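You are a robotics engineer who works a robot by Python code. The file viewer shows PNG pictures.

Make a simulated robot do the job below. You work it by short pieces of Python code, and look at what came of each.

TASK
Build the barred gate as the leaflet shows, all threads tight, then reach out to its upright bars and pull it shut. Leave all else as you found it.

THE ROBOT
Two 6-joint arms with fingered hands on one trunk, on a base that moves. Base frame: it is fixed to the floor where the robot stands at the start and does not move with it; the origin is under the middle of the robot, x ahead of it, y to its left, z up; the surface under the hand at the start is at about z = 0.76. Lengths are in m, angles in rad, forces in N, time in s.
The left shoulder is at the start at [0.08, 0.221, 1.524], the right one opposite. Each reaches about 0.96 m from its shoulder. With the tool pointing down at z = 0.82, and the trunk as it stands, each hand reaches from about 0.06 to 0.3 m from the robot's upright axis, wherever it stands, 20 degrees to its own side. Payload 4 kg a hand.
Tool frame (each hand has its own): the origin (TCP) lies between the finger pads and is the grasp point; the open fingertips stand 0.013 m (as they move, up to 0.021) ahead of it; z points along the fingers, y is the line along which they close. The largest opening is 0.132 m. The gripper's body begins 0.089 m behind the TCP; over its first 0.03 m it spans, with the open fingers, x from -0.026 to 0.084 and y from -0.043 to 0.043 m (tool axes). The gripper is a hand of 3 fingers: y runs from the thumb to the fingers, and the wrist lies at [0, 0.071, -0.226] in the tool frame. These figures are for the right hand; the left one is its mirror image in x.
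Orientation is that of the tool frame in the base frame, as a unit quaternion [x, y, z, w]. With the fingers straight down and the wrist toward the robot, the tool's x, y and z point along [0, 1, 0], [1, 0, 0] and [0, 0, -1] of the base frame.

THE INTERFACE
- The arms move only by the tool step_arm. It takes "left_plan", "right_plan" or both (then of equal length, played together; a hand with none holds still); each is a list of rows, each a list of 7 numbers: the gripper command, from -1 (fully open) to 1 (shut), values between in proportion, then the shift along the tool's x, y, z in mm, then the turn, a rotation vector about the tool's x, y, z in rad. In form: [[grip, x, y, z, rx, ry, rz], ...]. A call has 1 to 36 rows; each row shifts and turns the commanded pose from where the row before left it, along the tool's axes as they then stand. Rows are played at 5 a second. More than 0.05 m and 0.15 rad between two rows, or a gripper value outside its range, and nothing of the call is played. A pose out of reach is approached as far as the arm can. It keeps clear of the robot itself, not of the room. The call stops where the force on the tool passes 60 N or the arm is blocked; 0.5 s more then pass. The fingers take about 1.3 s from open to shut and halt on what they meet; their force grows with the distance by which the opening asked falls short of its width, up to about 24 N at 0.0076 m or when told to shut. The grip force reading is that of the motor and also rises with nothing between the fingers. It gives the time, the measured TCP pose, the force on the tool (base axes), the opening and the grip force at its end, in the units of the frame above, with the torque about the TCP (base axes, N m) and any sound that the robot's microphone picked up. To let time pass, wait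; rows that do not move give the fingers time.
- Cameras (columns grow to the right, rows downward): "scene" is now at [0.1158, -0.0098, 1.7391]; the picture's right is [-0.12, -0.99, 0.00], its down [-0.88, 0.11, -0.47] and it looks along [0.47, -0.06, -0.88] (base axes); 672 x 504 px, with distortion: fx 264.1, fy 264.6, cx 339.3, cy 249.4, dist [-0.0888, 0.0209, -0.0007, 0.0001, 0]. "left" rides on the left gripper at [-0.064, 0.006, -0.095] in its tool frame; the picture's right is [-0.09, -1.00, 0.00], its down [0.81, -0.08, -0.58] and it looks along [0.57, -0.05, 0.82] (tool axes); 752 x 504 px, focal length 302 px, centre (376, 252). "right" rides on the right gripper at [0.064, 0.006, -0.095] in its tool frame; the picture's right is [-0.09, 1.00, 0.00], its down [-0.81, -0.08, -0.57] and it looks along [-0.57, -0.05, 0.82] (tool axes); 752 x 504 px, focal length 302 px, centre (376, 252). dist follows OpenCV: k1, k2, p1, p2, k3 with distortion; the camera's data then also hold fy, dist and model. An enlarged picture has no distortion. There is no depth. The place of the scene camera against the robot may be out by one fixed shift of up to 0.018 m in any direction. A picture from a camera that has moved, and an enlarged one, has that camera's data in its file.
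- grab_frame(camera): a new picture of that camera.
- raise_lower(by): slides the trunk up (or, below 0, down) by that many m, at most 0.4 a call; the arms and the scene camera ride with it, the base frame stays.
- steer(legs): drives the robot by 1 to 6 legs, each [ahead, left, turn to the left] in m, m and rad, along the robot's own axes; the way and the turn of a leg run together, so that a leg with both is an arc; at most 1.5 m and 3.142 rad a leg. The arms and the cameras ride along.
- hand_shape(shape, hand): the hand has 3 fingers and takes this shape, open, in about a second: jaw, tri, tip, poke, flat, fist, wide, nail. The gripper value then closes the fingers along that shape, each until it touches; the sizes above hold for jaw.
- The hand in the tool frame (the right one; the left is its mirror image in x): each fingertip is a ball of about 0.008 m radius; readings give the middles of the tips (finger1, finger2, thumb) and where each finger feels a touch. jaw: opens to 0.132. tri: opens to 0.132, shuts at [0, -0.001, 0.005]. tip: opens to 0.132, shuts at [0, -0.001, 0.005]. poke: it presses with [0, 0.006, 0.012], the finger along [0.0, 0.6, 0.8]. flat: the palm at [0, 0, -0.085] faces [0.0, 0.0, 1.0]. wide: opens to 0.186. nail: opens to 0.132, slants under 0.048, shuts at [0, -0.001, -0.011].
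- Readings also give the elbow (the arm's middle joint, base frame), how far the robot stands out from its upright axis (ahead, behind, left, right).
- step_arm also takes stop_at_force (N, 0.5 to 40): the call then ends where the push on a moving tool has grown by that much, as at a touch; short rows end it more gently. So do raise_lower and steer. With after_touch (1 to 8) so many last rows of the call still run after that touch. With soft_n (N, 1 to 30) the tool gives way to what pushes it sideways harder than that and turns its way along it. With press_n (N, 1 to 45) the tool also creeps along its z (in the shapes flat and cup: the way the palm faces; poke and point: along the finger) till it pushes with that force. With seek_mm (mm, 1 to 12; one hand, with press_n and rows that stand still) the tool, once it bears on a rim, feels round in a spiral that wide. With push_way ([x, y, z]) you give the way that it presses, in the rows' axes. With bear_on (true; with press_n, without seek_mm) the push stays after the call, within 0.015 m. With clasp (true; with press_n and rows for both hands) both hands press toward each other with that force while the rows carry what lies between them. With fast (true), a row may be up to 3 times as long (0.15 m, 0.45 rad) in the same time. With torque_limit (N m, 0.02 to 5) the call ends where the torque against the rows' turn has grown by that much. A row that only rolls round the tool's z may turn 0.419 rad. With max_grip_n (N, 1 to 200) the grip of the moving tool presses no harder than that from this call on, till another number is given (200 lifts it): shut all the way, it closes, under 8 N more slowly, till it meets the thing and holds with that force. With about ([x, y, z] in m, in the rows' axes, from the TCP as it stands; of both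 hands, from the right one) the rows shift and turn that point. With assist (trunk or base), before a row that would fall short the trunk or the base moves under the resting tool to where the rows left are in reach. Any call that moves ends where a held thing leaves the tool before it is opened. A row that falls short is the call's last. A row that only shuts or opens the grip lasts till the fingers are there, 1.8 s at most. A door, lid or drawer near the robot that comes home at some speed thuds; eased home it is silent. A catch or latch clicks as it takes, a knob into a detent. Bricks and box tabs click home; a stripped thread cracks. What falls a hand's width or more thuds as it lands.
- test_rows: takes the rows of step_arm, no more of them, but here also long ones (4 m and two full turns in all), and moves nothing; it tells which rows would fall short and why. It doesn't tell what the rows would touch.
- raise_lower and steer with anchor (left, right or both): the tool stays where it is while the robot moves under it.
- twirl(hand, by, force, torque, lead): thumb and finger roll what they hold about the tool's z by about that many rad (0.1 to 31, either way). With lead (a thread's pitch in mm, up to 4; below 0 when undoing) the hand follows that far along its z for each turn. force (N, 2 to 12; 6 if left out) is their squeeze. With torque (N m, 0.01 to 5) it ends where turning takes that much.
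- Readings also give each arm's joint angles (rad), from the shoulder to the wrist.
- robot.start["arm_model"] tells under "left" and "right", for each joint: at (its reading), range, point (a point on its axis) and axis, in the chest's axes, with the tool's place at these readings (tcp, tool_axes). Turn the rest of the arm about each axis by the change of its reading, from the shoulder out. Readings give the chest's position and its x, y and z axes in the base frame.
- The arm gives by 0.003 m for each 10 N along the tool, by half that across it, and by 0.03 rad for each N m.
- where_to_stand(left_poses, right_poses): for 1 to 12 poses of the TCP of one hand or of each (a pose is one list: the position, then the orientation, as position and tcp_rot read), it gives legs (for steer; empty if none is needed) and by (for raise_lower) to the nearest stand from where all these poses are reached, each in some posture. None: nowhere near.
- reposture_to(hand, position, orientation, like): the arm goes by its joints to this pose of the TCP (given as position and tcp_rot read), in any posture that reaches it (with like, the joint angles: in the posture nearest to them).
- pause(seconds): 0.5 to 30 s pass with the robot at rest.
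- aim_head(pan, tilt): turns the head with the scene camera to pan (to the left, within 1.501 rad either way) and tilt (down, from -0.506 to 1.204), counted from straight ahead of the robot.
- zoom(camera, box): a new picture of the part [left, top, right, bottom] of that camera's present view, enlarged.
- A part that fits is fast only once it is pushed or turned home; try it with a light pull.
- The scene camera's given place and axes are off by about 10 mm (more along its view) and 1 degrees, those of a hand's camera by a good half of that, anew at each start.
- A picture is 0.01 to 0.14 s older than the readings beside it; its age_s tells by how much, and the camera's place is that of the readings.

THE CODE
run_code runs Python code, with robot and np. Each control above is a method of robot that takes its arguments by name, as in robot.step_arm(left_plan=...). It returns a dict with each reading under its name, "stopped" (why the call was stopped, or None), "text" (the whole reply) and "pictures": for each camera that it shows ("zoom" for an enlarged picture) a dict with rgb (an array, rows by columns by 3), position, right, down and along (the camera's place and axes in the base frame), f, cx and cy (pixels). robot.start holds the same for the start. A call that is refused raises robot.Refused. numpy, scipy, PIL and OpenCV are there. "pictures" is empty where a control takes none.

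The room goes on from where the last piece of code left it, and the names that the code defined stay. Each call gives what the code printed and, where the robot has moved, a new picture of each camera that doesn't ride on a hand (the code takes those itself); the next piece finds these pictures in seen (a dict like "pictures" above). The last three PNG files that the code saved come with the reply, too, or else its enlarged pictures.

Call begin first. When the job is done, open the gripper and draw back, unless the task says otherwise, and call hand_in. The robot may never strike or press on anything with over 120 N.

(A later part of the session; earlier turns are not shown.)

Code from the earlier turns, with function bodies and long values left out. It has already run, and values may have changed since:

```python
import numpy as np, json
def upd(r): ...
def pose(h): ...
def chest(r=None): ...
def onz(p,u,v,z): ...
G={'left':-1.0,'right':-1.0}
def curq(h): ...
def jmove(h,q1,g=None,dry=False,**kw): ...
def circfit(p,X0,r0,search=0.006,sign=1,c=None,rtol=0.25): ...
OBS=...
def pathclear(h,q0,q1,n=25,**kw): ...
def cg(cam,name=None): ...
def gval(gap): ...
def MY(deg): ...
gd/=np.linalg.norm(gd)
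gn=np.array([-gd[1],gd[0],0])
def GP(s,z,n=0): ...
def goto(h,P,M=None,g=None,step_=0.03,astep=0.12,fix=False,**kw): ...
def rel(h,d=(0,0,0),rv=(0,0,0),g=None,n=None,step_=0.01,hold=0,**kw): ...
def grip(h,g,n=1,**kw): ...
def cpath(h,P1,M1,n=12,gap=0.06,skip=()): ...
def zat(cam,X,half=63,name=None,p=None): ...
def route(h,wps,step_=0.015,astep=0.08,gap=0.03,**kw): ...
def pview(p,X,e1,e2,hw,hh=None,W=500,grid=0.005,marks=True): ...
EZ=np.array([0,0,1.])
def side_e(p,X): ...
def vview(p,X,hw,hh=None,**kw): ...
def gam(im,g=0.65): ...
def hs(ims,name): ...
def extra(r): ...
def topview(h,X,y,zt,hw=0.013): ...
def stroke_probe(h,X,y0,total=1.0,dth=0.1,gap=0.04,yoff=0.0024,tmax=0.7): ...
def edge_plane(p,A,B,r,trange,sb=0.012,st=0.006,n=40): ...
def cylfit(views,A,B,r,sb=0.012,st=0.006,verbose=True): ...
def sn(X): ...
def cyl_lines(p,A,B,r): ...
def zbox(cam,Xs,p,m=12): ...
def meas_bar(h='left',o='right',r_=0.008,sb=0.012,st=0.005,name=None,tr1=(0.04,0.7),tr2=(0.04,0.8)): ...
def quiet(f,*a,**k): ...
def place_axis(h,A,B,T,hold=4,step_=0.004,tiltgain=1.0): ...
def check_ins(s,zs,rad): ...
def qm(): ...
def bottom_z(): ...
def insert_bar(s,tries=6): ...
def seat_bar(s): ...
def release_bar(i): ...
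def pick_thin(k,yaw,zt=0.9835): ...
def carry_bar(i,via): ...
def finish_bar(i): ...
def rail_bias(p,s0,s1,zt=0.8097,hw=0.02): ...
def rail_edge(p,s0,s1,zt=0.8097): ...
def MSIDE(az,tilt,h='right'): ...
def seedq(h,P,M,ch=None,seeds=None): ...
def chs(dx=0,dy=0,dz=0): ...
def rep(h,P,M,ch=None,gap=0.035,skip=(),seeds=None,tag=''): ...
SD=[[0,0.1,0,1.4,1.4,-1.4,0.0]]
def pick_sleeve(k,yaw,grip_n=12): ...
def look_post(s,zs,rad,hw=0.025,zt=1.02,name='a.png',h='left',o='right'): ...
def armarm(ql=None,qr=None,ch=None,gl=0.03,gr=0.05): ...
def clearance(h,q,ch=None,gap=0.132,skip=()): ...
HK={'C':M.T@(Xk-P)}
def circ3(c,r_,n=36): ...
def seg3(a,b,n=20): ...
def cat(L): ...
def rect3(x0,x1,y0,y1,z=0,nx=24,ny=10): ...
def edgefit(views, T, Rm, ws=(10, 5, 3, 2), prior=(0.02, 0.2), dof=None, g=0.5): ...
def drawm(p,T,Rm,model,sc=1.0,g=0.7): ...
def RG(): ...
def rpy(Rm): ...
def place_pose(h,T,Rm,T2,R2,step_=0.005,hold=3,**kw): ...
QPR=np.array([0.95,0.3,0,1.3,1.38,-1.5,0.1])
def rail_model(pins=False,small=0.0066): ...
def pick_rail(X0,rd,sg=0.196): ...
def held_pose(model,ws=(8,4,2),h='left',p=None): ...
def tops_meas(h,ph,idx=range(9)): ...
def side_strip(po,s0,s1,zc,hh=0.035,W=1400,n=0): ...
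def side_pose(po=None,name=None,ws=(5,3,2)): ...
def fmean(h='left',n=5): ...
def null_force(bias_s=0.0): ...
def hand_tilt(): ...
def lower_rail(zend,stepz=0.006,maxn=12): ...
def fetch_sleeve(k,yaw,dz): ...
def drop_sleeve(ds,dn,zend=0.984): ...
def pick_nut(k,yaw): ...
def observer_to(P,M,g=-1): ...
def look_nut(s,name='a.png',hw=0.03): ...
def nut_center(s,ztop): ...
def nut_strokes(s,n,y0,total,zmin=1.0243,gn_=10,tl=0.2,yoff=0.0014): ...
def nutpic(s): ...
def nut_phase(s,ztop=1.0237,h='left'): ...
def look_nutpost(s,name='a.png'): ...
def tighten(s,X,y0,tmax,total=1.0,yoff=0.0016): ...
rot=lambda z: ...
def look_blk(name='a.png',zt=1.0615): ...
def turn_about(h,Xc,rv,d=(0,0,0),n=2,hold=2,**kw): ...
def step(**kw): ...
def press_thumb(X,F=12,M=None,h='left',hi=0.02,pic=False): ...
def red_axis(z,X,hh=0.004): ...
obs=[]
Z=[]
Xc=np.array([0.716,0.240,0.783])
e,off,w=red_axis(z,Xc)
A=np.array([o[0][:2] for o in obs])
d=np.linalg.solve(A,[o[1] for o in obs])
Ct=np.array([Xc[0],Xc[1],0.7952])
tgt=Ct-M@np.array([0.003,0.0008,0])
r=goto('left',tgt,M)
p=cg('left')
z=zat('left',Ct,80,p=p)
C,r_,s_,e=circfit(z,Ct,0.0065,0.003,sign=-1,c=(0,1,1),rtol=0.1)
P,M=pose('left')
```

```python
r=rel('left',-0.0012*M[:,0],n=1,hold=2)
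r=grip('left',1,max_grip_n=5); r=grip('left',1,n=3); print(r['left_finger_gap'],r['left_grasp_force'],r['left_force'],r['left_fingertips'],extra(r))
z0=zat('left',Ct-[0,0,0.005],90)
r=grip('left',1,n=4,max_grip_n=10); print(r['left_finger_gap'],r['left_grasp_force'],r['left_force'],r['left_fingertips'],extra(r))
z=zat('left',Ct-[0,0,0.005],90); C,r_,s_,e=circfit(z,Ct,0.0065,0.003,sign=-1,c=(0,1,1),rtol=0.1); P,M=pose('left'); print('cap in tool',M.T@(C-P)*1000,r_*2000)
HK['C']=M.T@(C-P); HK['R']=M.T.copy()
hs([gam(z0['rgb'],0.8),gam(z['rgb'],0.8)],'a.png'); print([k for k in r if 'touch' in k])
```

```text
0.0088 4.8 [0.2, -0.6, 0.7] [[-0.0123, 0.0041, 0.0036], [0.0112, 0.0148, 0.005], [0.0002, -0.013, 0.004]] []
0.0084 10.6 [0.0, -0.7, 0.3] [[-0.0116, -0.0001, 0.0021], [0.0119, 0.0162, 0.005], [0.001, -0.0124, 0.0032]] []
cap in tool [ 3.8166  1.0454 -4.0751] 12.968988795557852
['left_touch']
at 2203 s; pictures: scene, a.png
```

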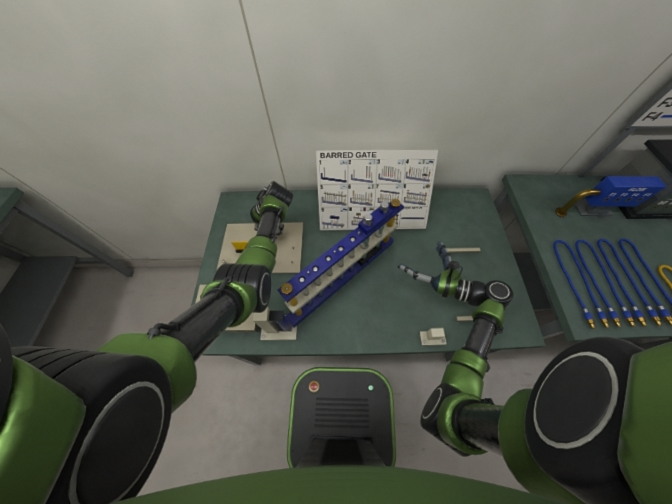

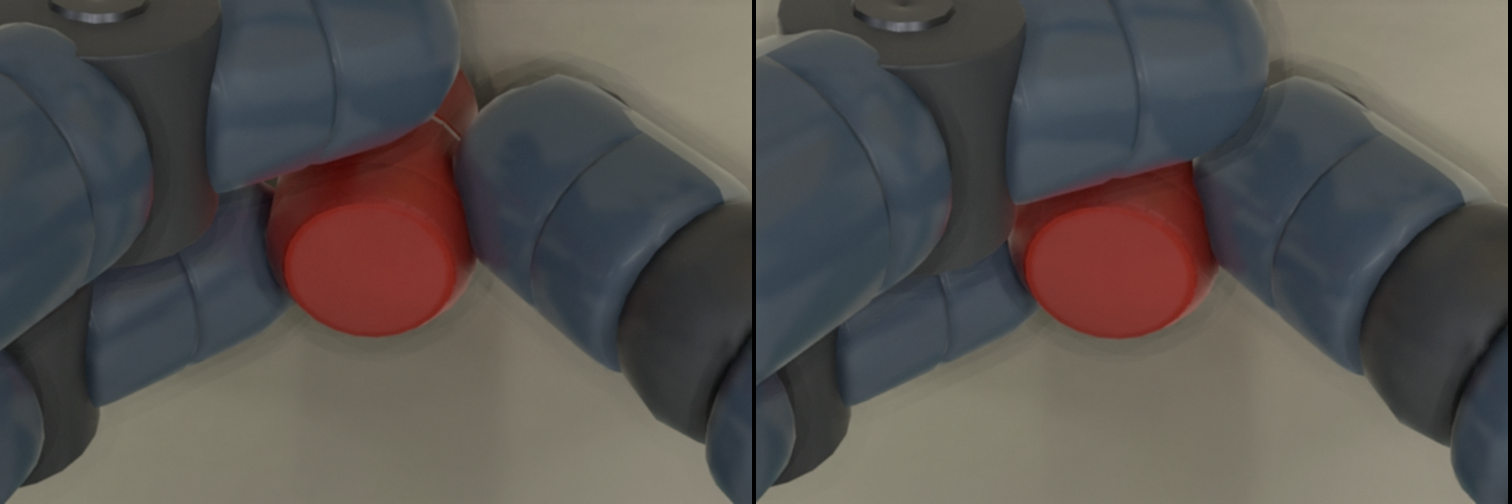

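```python
print(r['left_touch'])
r=rel('left',[0,0,0.015],step_=0.003); print(r['left_force'],r['left_fingertips'],r['left_touch'])
P,M=pose('left'); Ct2=P+M@HK['C']; z=zat('left',Ct2-[0,0,0.005],90); C,r_,s_,e=circfit(z,Ct2,0.0065,0.003,sign=-1,c=(0,1,1),rtol=0.1); print('cap in tool',M.T@(C-P)*1000,r_*2000)
hs([gam(z['rgb'],0.8),gam(cg('left')['rgb'],0.8)],'a.png')
```

```text
[None, [0.0093, 0.0113, 0.0052], [0.0032, -0.006, 0.0033]]
[-0.5, -0.3, 0.3] [[-0.0116, -0.0001, 0.0021], [0.0119, 0.0162, 0.005], [0.001, -0.0124, 0.0032]] [None, [0.0087, 0.0101, 0.0051], [0.0028, -0.006, 0.0044]]
cap in tool [ 5.535   1.0264 -4.0646] 13.101986848521523
at 2204 s; pictures: scene, a.png
```

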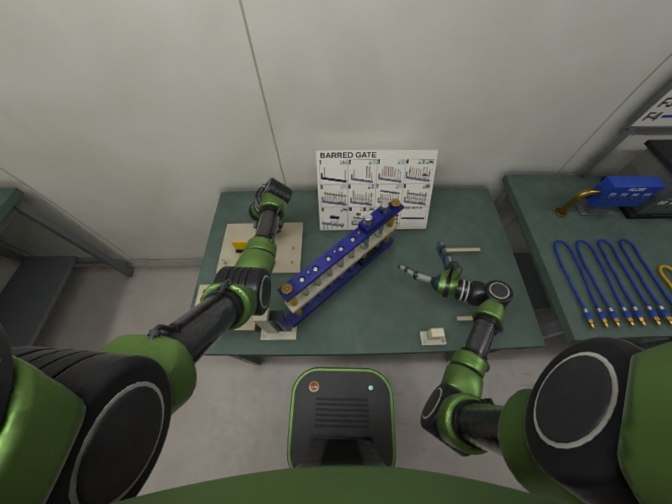

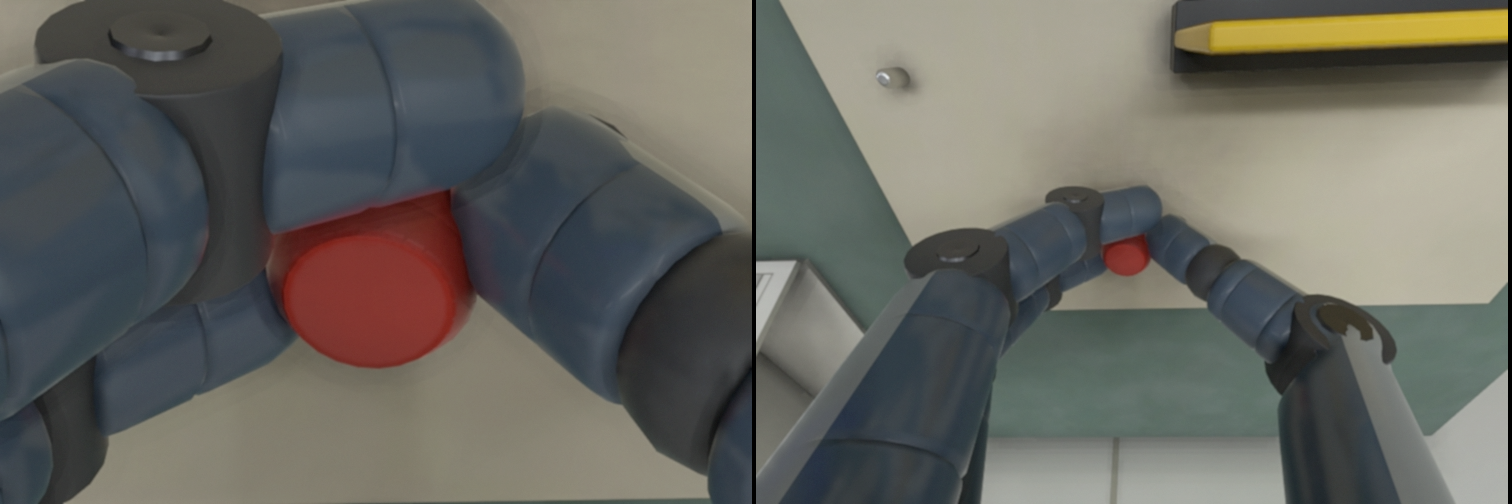

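```python
HK['C']=np.array([0.0055,0.0015,-0.0042])
r=rel('left',[0,0,0.07],step_=0.012); r=route('left',[((0.68,0.26,0.94),-110)],gap=0.02); assert r is not None
r=upd(robot.raise_lower(by=0.17)); print(extra(r),r['stopped'],pose('left')[0],r['left_touch'])
print([clearance('left',curq('left'),chs(-0.04*t,-0.18*t,0),gap=0.02) for t in (0.5,1)],[clearance('right',curq('right'),chs(-0.04*t,-0.18*t,0)) for t in (0.5,1)])
r=upd(robot.steer(legs=[[-0.04,-0.18,0]])); print(extra(r),r['stopped'],pose('left')[0],pose('right')[0],r['left_touch'])
Mc=MY(-158); Xp=GP(0.2475,1.009)
ql=rep('left',Xp+[0,0,0.0215]-Mc@[0.0055,0.0015,0],Mc,gap=0.02,skip=('toprail','blueblk','B5'))
for az,tl,P in [(45,0,GP(0.2475,0.975,-0.13)),(45,-5,GP(0.2475,0.975,-0.12)),(30,0,GP(0.21,0.975,-0.13)),(60,0,GP(0.28,0.975,-0.13))]:
    q=rep('right',P,MSIDE(az,tl),gap=0.132,seeds=SD,tag=str(az)); print(armarm(ql=ql,qr=q,gl=0.03,gr=0.132))
```

```text
[] None [0.6791 0.2598 1.1094] [None, [0.0099, 0.0093, 0.0039], [0.0035, -0.0071, 0.0041]]
[(np.float64(0.18368810462538826), 'post1', 33), (np.float64(0.13252819444805566), 'toprail', 1)] [(np.float64(0.18329467903103258), 'blueblk', 2), (np.float64(0.25444909578700525), 'stop', 5)]
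[] None [0.6426 0.0849 1.1089] [ 0.5362 -0.4555  1.0707] [None, [0.0083, 0.0093, 0.0043], [0.0028, -0.0066, 0.0037]]
    left [ 0.581 -0.069  1.03 ] [-0.24  0.13  0.    1.68 -0.4  -1.24 -2.51] 0.0 0.013 ('B6', 2)
   45 right [ 0.489 -0.165  0.975] [-0.23 -0.04  0.    0.99  1.77 -1.31 -0.64] 0.0 0.079 ('stop', 19)
(0.11, [4, 2])
   45 right [ 0.496 -0.158  0.975] [-0.25  0.05  0.    0.82  1.85 -1.36 -0.8 ] 0.0 0.059 ('stop', 19)
(0.102, [4, 2])
   30 right [ 0.463 -0.138  0.975] [-0.57 -0.16  0.    1.12  2.23 -0.86 -0.86] 0.0 0.081 ('toprail', 2)
(0.109, [3, 0])
   60 right [ 0.511 -0.189  0.975] [-0.05  0.21  0.    0.68  1.5  -1.66 -0.68] 0.0 0.078 ('toprail', 0)
(0.114, [3, 2])
at 2212 s; pictures: scene
```

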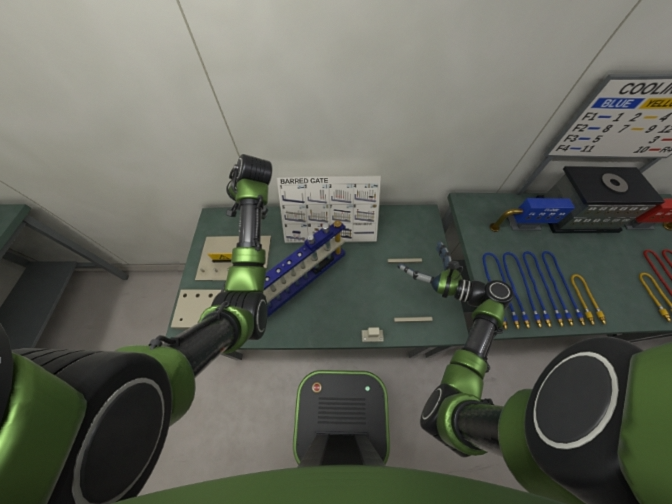

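```python
r=observer_to(GP(0.2475,0.978,-0.125),MSIDE(45,-3)); print(extra(r))
off=Mc@np.array([0.0055,0.0015,0])
r=route('left',[(GP(0.22,1.11)-off,-158),(GP(0.2475,1.085)-off,-158)],gap=0.02); assert r is not None
p=cg('left'); o=tops_meas('left',p,range(3,6))
Xpin=GP(0.2475,1.021); z=zat('left',Xpin,63,p=p); C,r_,s_,e=circfit(z,Xpin,0.002,0.003,sign=-1,rtol=0.3); print('pin',sn(C)*1000,r_*2000,s_)
hs([gam(z['rgb'],0.8),gam(cg('right')['rgb'],0.8)],'a.png')
```

```text
right [ 0.492 -0.162  0.978] [-0.24  0.    0.    0.92  1.81 -1.33 -0.72] 0.0 0.07 ('stop', 19)
(np.float64(0.0700401467771796), 'stop', 19) (0.255, [33, 5])
path n 9 min [ 0.4922 -0.4568  0.978 ] max [ 0.5517 -0.1618  1.0735]
[]
   4 ds,dn [-1.1 -0.3] dia 9.2 11.8 0.75
   5 ds,dn [-1.2 -0.6] dia 10.0 10.4 1.2
pin [246.7748  -0.4693] 4.090707254431269 5.408570982848571
at 2218 s; pictures: scene, a.png
```

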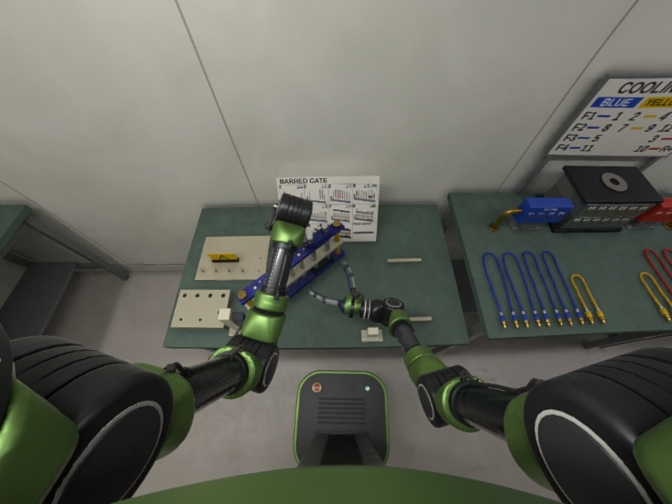

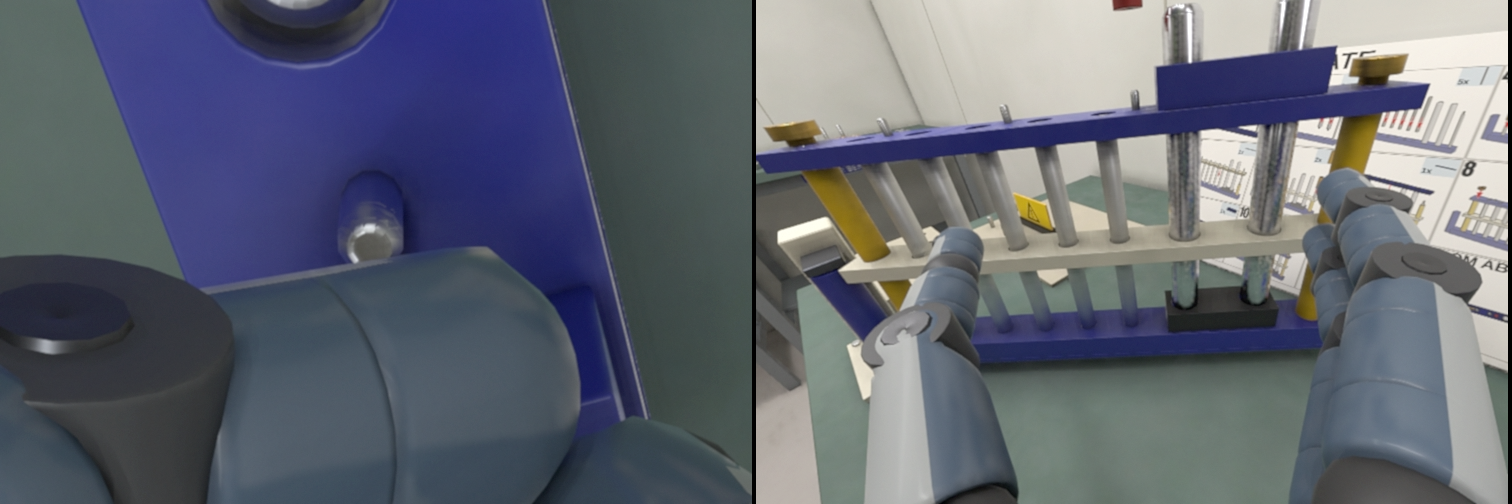

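```python
Xpin=C.copy(); tgt=Xpin-off; tgt[2]=1.0468
r=goto('left',tgt,Mc,step_=0.005,stop_at_force=2); print(r['stopped']); r=goto('left',tgt,Mc)
def look_cap(name='a.png',zc=1.026,more=()):
    X=np.array([*Xpin[:2],zc]); zo=zat('right',X,63); P,M=pose('left'); zh=zat('left',P+M@HK['C'],110)
    e=side_e(zo,X); print('e obs',np.round([e@gd,e@gn],2),'P',P)
    v=gam(vview(zo,X,0.025,0.02,W=750),0.7); hs([v,gam(zh['rgb'],0.8)] if not more else list(more)+[v],name); return v,zo
v1,zo=look_cap()
```

```text
None
e obs [1.   0.04] P [ 0.5813 -0.0693  1.0479]
at 2221 s; pictures: scene, a.png
```

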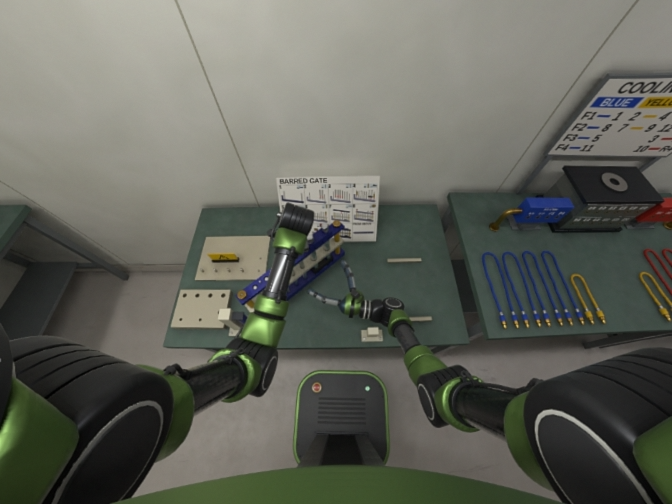

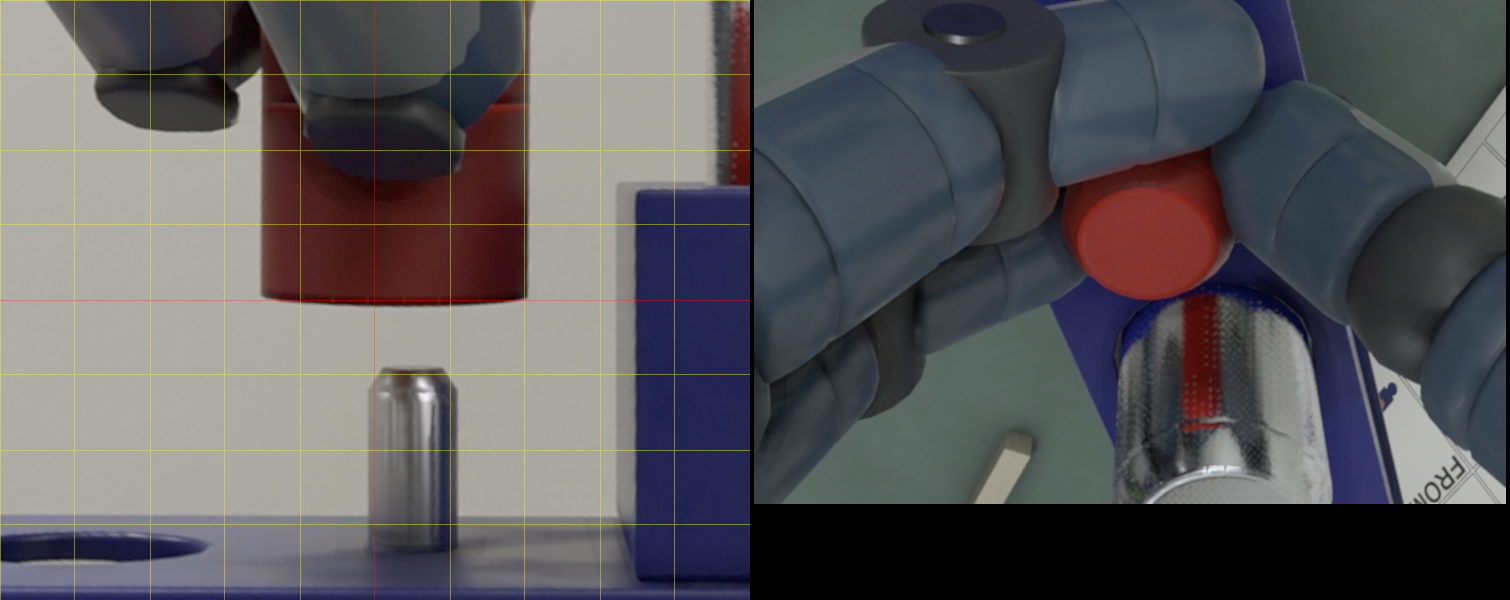

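```python
PO1=pose('right')
for P_,M_ in [(GP(0.10,0.98,-0.11),MSIDE(45,0)),(GP(0.10,0.98,-0.11),MSIDE(55,0)),(GP(0.12,0.98,-0.12),MSIDE(50,3))]:
    c=cpath('right',P_,M_,gap=0.132); aa=armarm(qr=c[2],gr=0.132); print(c,aa)
    if c[0]<0.001 and c[1][0]>0.03 and aa[0]>0.03: r=route('right',[(P_,M_)],gap=0.132); break
v2,zo2=look_cap(more=[v1])
```

```text
(np.float64(0.0), (np.float64(0.06796002246887847), 'stop', 19), array([-0.7746, -0.0945,  0.    ,  1.0737,  2.1581, -0.8809, -0.8065])) (0.092, [1, 0])
e obs [ 0.83 -0.56] P [ 0.5811 -0.0692  1.0482]
at 2223 s; pictures: scene, a.png
```

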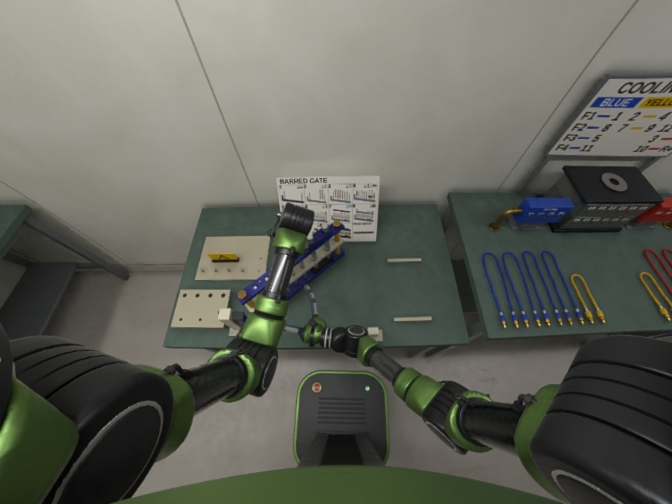

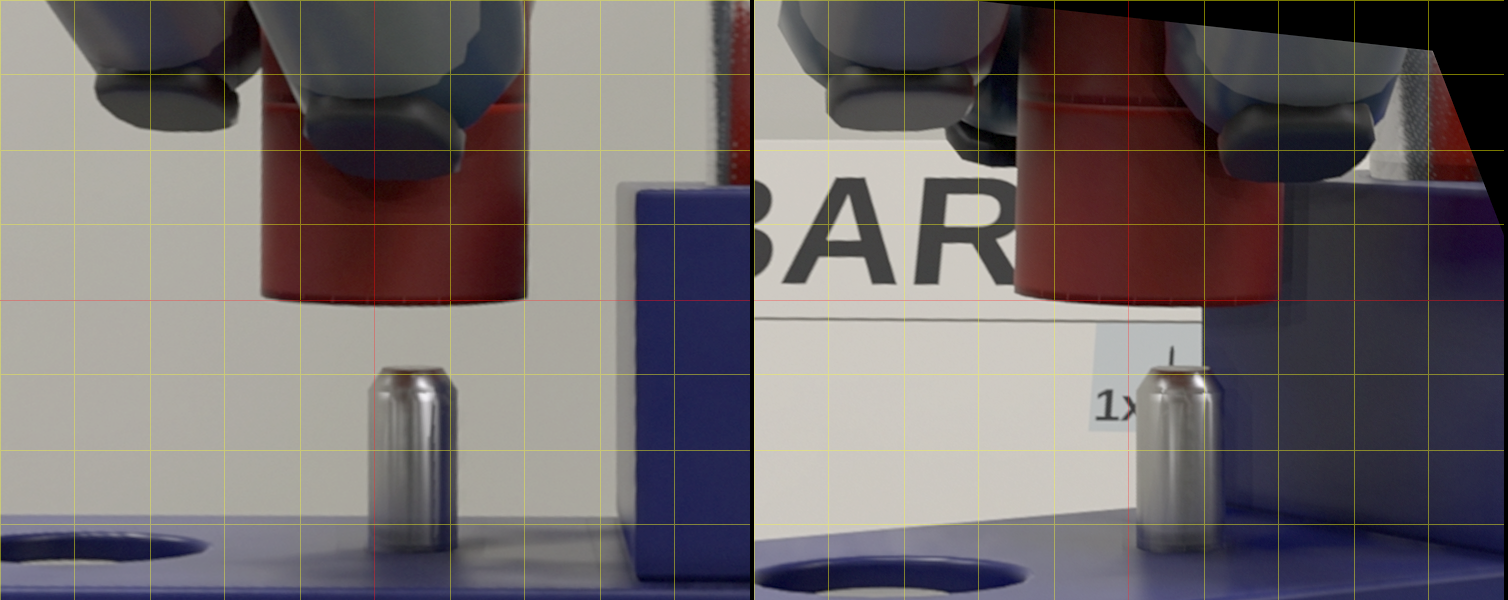

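```python
PO2=pose('right')
r=rel('left',0.0013*gd-0.002*gn+[0,0,-0.003],n=2,hold=3)
v2,_=look_cap(); r=goto('right',*PO1); v1,_=look_cap(more=[v2])
```

```text
e obs [ 0.83 -0.56] P [ 0.5793 -0.0695  1.044 ]
e obs [1.   0.03] P [ 0.5795 -0.0697  1.0439]
at 2227 s; pictures: scene, a.png
```

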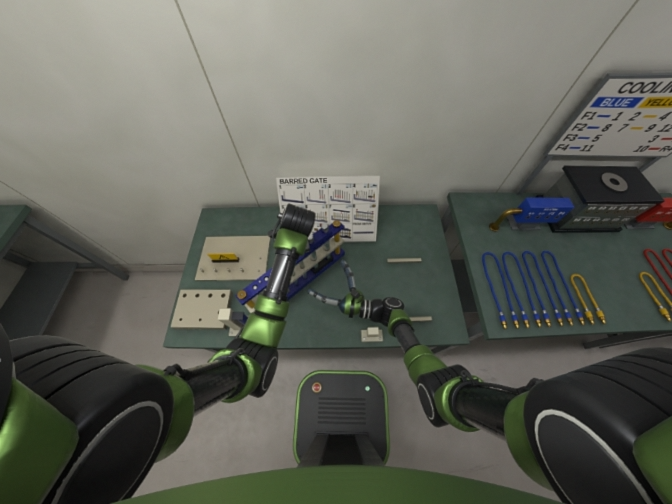

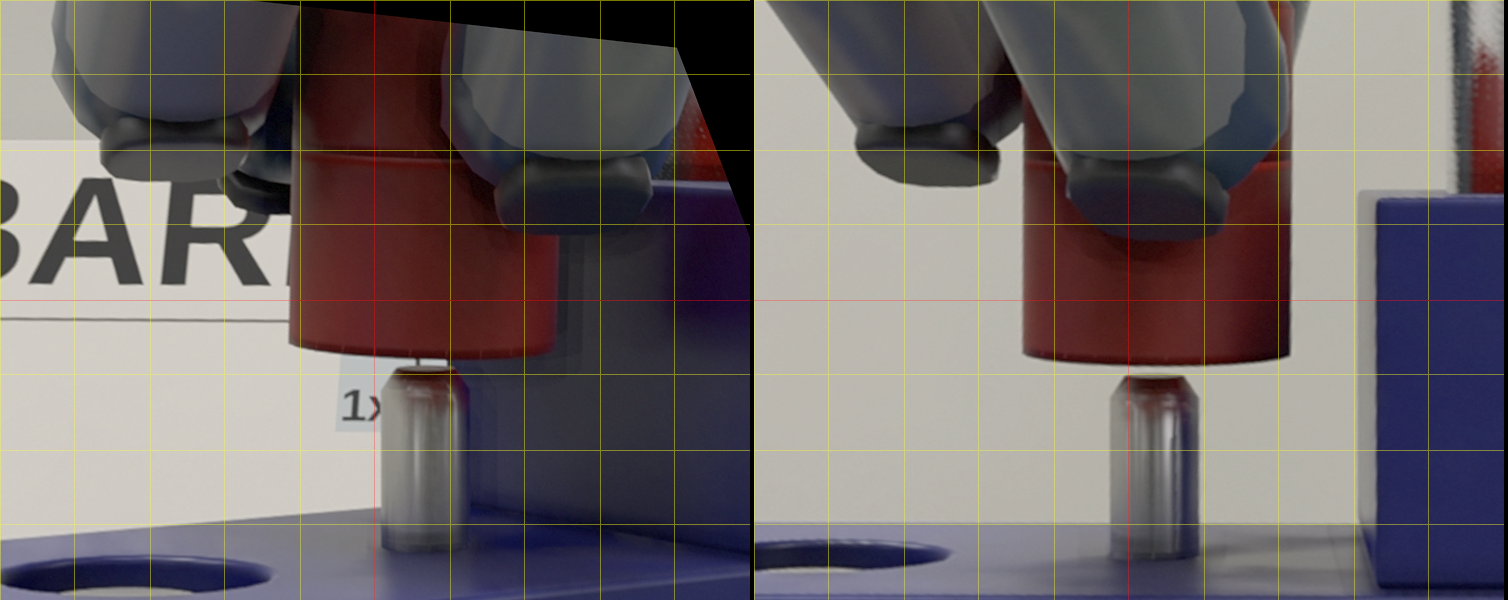

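```python
Xb=np.array([*Xpin[:2],1.022])
r=turn_about('left',Xb,-gd*np.radians(2.0),d=-0.0003*gn,n=2,hold=3); v0,_=look_cap()
r=rel('left',[0,0,-0.008],step_=0.001,stop_at_force=2.5); print(pose('left')[0],r['left_force'],r['left_touch'],extra(r))
v1,_=look_cap(more=[v0])
```

```text
e obs [1.   0.03] P [ 0.5805 -0.0715  1.0436]
[ 0.5797 -0.0714  1.0351] [-0.2, 0.0, 0.2] [None, [0.009, 0.0098, 0.0041], [0.0031, -0.0066, 0.0044]] []
e obs [1.   0.03] P [ 0.5797 -0.0714  1.0351]
at 2230 s; pictures: scene, a.png
```

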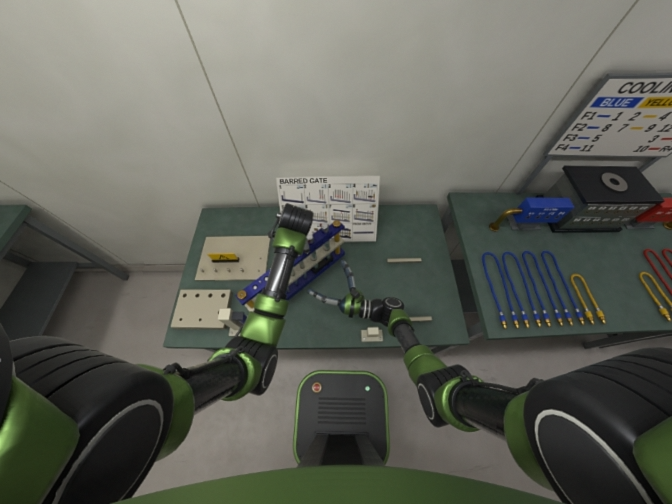

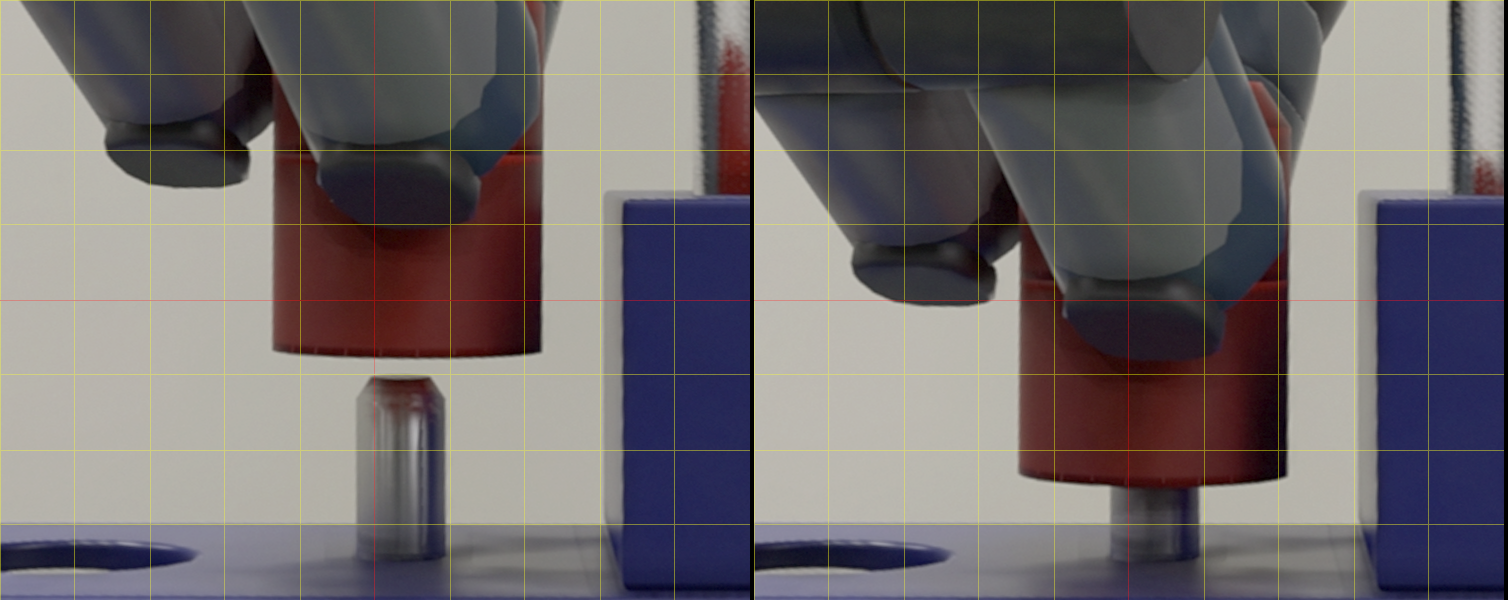

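```python
r=rel('left',[0,0,-0.008],step_=0.001,stop_at_force=4); print(pose('left')[0],r['left_force'],r['left_touch'],extra(r))
v1,_=look_cap()
```

```text
SOUND 2231.7 heard: snap
[ 0.5812 -0.0698  1.03  ] [-0.5, 0.8, 4.0] [None, [0.0084, 0.0083, 0.0037], [0.0032, -0.007, 0.0046]] ['heard: snap']
e obs [1.   0.03] P [ 0.5812 -0.0698  1.03  ]
at 2232 s; pictures: scene, a.png
```

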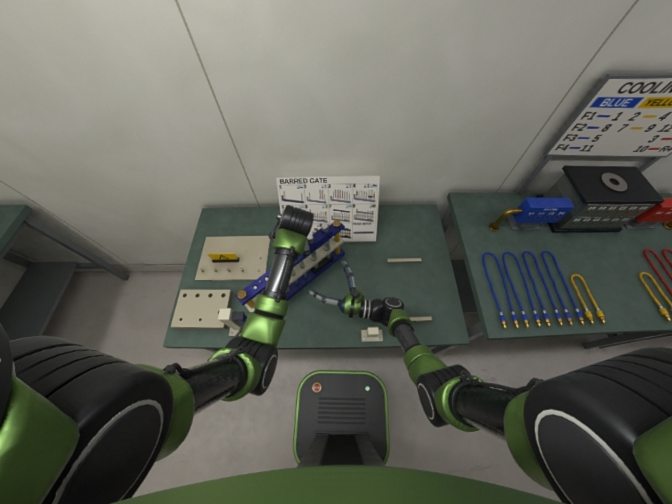

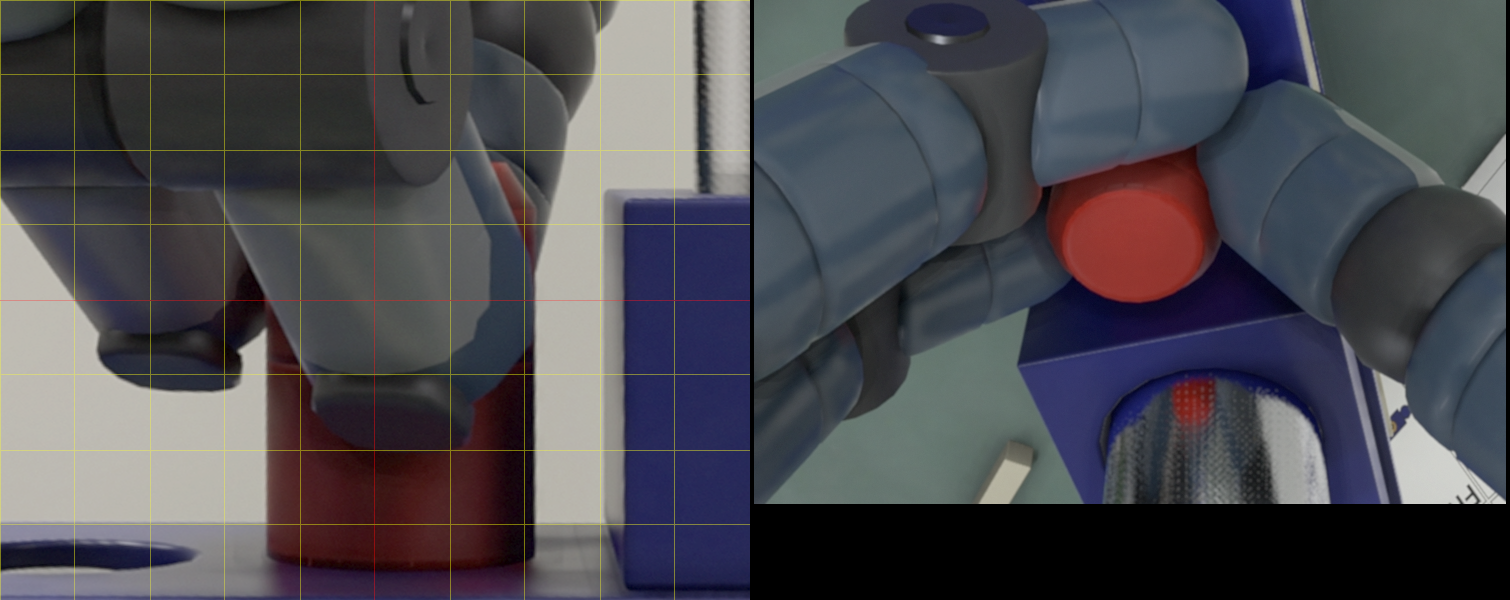

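```python
r=rel('left',[0,0,0.004],step_=0.0005,stop_at_force=6); print('pull',pose('left')[0],r['left_force'],extra(r)); v0,_=look_cap()
r=grip('left',gval(0.027)); r=grip('left',gval(0.027),n=2); print(r['left_fingertips'],r['left_touch'] if 'left_touch' in r else None,r['left_force'])
r=rel('left',[0,0,0.02],step_=0.004,stop_at_force=4); print(extra(r)); r=rel('left',[0,0,0.06],step_=0.015)
v1,_=look_cap(more=[v0])
```

```text
pull [ 0.5794 -0.0716  1.0304] [0.1, -0.1, -2.2] []
e obs [1.   0.03] P [ 0.5794 -0.0716  1.0304]
[[-0.0116, 0.021, 0.0048], [0.0126, 0.0208, 0.0043], [0.0, -0.0219, 0.0043]] None [0.2, -0.1, 0.3]
[]
e obs [1.   0.03] P [ 0.5806 -0.072   1.1118]
at 2238 s; pictures: scene, a.png
```

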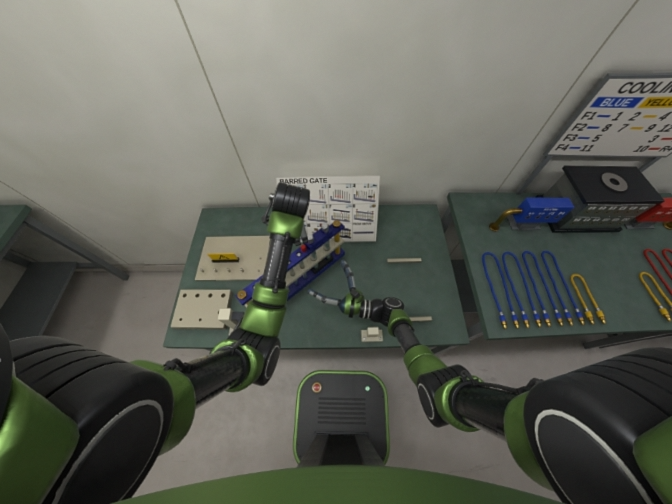

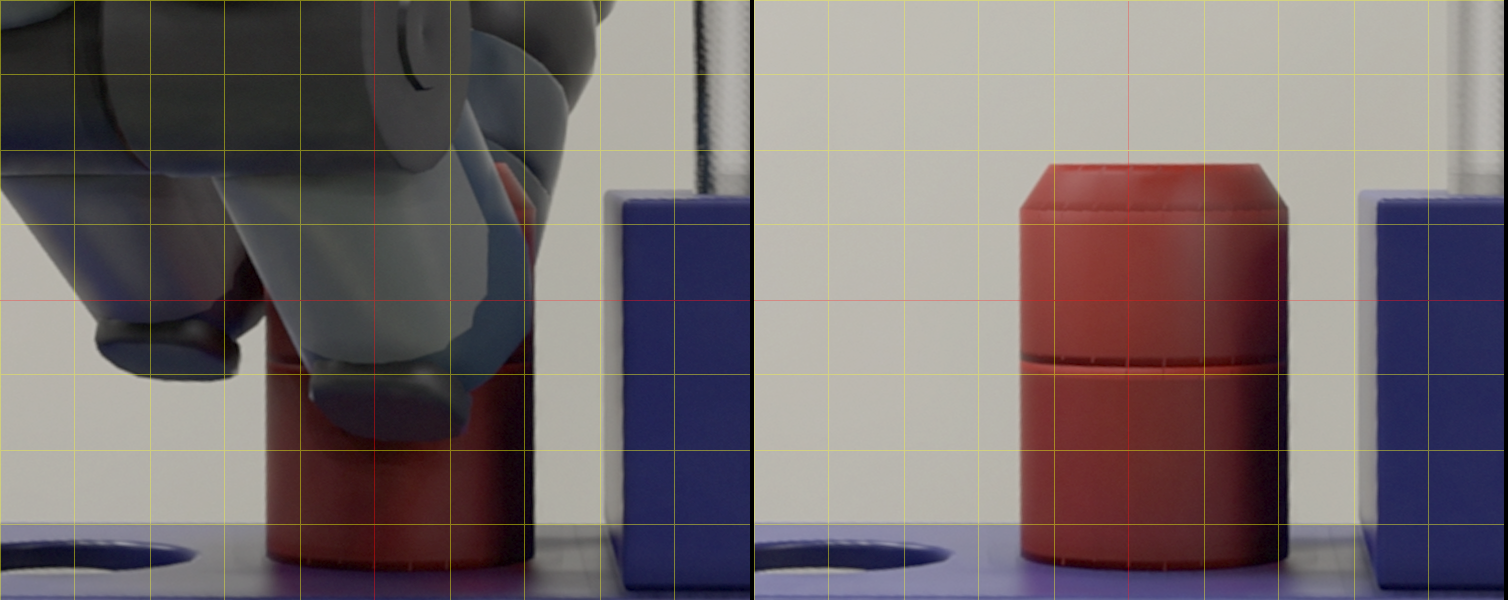

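```python
OBS['cap']=(GP(0.2475,1.01),GP(0.2475,1.03),0.009)
r=route('left',[(GP(0.13,1.11),-135.9),(GP(0.13,1.085),-135.9)],gap=0.03); assert r is not None
r=grip('left',gval(0.08)); p=cg('left')
PINS=[]
for s in (0.0675,0.1575):
    X=GP(s,1.021); z=zat('left',X,63,p=p); C,r_,s_,e=circfit(z,X,0.002,0.003,sign=-1,rtol=0.3); print('pin',sn(C)*1000,r_*2000,s_); PINS.append(C)
o=tops_meas('left',p,range(1,6))
Xs0=np.array([0.6505,0.313,0.815]); print(chest()[0], robot.start['arm_model']['left'].keys() if isinstance(robot.start['arm_model']['left'],dict) else '')
for dx,dy,dz in [(0.03,0.2,-0.15),(0.03,0.3,-0.15),(0.03,0.38,-0.15),(0.0,0.38,-0.15),(0.02,0.45,-0.15)]:
    ch=chs(dx,dy,dz)
    for z in (0.815,0.88): rep('left',[*Xs0[:2],z],MY(-176.8),ch=ch,gap=0.04,skip=('sign','signtop'),seeds=[[0,0.3,0,1.3,-0.2,-1,-2.8]],tag=str((dx,dy,dz)))
    print('   right',clearance('right',QPR,ch,gap=0.05))
```

```text
pin [66.5141  0.6787] 3.467107536127781 9.56893321431353
pin [156.8465   0.5917] 4.37128006212596 5.920193098080162
   2 ds,dn [-1.4  0.9] dia 9.5 10.9 0.83
   3 ds,dn [-1.1  0.8] dia 10.1 9.5 0.25
   4 ds,dn [-0.8  0.7] dia 10.2 10.1 0.17
   5 ds,dn [-0.7  0.6] dia 10.2 8.5 0.27
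[ 0.022  -0.2242  1.5776] dict_keys(['at', 'range', 'point', 'axis', 'slides', 'tcp', 'tool_axes'])
   (0.03, 0.2, -0.15) left [0.65  0.313 0.815] [ 0.23  0.24  0.    1.35  0.15 -0.9   2.91] 0.0 0.04 ('table',)
   (0.03, 0.2, -0.15) left [0.65  0.313 0.88 ] [ 0.23  0.24  0.    1.53  0.13 -1.09  2.94] 0.0 0.103 ('hinge', 22)
   right (np.float64(0.20813633291335734), 'stop', 22)
   (0.03, 0.3, -0.15) left [0.65  0.313 0.815] [-0.02  0.2   0.    1.39 -0.11 -0.9  -3.  ] 0.0169 0.038 ('table',)
   (0.03, 0.3, -0.15) left [0.65  0.313 0.88 ] [-0.03  0.2   0.    1.58 -0.11 -1.09 -3.  ] 0.0213 0.103 ('table',)
   right (np.float64(0.17695520651537233), 'leafmid', 2)
   (0.03, 0.38, -0.15) left [0.65  0.313 0.815] [-0.16  0.22  0.    1.38 -0.17 -0.91 -2.88] 0.0 0.04 ('table',)
   (0.03, 0.38, -0.15) left [0.65  0.313 0.88 ] [-0.16  0.22  0.    1.56 -0.15 -1.1  -2.92] 0.0 0.105 ('table',)
   right (np.float64(0.16090825692493985), 'leafmid', 2)
   (0.0, 0.38, -0.15) left [0.65  0.313 0.815] [-0.15  0.3   0.    1.26 -0.16 -0.88 -2.89] 0.0 0.04 ('table',)
   (0.0, 0.38, -0.15) left [0.65  0.313 0.88 ] [-0.15  0.3   0.    1.45 -0.14 -1.07 -2.92] 0.0 0.105 ('table',)
   right (np.float64(0.1705329976124779), 'stop', 25)
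   (0.02, 0.45, -0.15) left [0.65  0.313 0.815] [-0.3   0.29  0.    1.28 -0.28 -0.92 -2.7 ] 0.0 0.04 ('table',)
   (0.02, 0.45, -0.15) left [0.65  0.313 0.88 ] [-0.3   0.29  0.    1.47 -0.25 -1.1  -2.76] 0.0 0.105 ('table',)
   right (np.float64(0.10692757904175766), 'toprail', 5)
at 2242 s; pictures: scene, 2107_zoom.png, 2108_zoom.png, 2109_zoom.png
```

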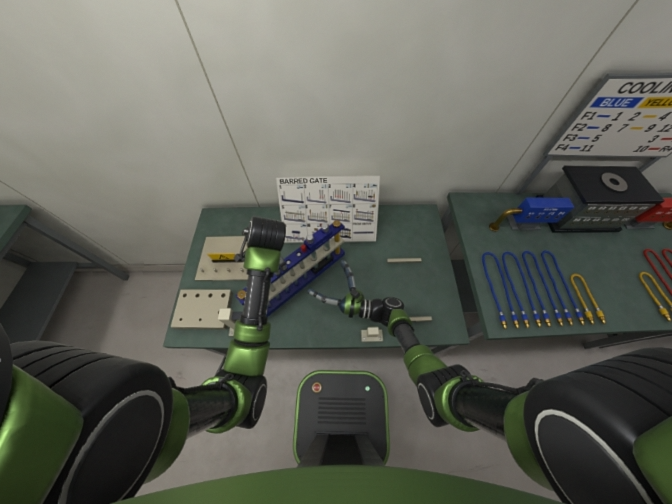

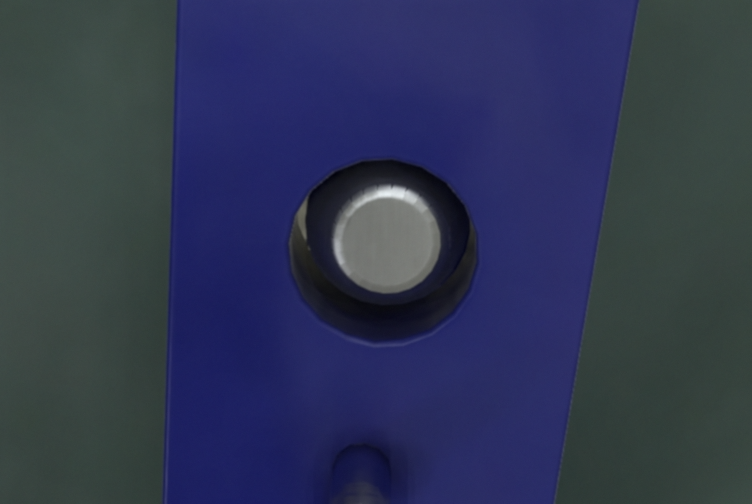

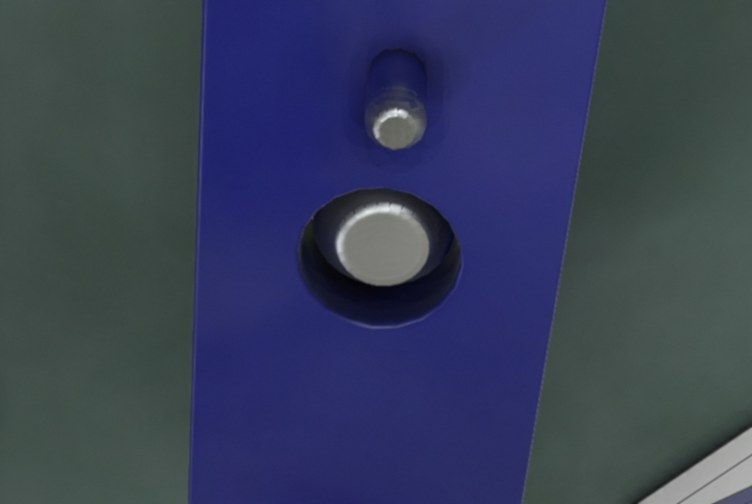

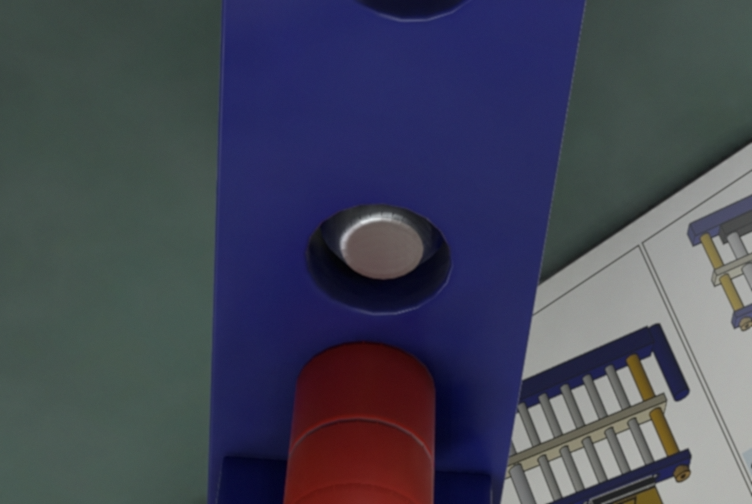

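```python
r=route('left',[(GP(0.15,1.13),-140),((0.62,-0.09,1.135),-150)],gap=0.08); assert r is not None
c=pathclear('right',curq('right'),QPR,gap=0.132); print(c); assert c[0]>0.03
r=jmove('right',QPR,g=gval(0.05)); print(extra(r))
print([ (clearance('left',curq('left'),chs(0,0.42*t,0),gap=0.08),clearance('right',curq('right'),chs(0,0.42*t,0),gap=0.05)) for t in (0.1,0.2,0.4,0.6,0.8,1)])
print(clearance('left',curq('left'),chs(0,0.42,-0.15),gap=0.08),clearance('right',curq('right'),chs(0,0.42,-0.15),gap=0.05))
```

```text
(np.float64(0.0707545151653067), 'stop', 19)
path n 21 min [ 0.4913 -0.8037  0.979 ] max [ 0.6853 -0.162   1.158 ]
[]
[((np.float64(0.05330141604538728), 'B6', 0), (np.float64(0.3360931551846308), 'wall')), ((np.float64(0.07011670679284107), 'B6', 0), (np.float64(0.3360931551846308), 'wall')), ((np.float64(0.12320051950325313), 'toprail', 0), (np.float64(0.3360931551846308), 'wall')), ((np.float64(0.15978706963275632), 'toprail', 0), (np.float64(0.2961886134931107), 'leaftop', 2)), ((np.float64(0.20552093883938283), 'toprail', 0), (np.float64(0.26660600471291085), 'toprail', 5)), ((np.float64(0.25652967434069246), 'toprail', 0), (np.float64(0.19430748315391191), 'B7', 8))]
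(np.float64(0.14079596560200341), 'signtop', 2) (np.float64(0.14495354925905038), 'toprail', 5)
at 2251 s; pictures: scene
```

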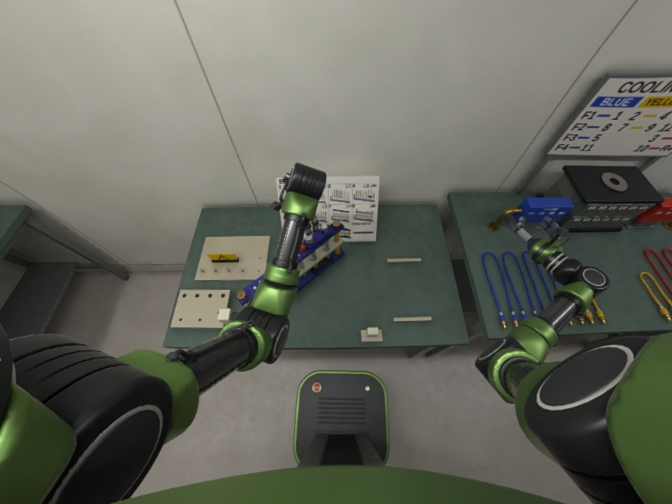

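```python
r=upd(robot.steer(legs=[[0.0,0.42,0]])); print(extra(r),r['stopped'],r['robot x, y, heading'])
r=upd(robot.raise_lower(by=-0.15)); print(extra(r),r['stopped'],pose('left')[0],pose('right')[0])
r=upd(robot.hand_shape(shape='jaw',hand='left')); G['left']=-1; r=grip('left',gval(0.06))
r=route('left',[((0.62,0.313,0.89),-170)],gap=0.06); assert r is not None
pa=cg('left'); za=zat('left',np.array([0.65,0.313,0.80]),190,p=pa)
r=route('left',[((0.68,0.313,0.89),-176.8)],gap=0.06); assert r is not None
pb=cg('left'); zb=zat('left',np.array([0.65,0.313,0.80]),190,p=pb)
hs([gam(pa['rgb'],0.7),gam(pb['rgb'],0.7)],'a.png'); hs([gam(za['rgb'],0.6),gam(zb['rgb'],0.6)],'b.png')
```

```text
[] None [0.0214, 0.1957, 0.007]
[] None [0.6175 0.3237 0.9875] [ 0.6162 -0.3898  1.0038]
at 2264 s; pictures: scene, a.png, b.png
```

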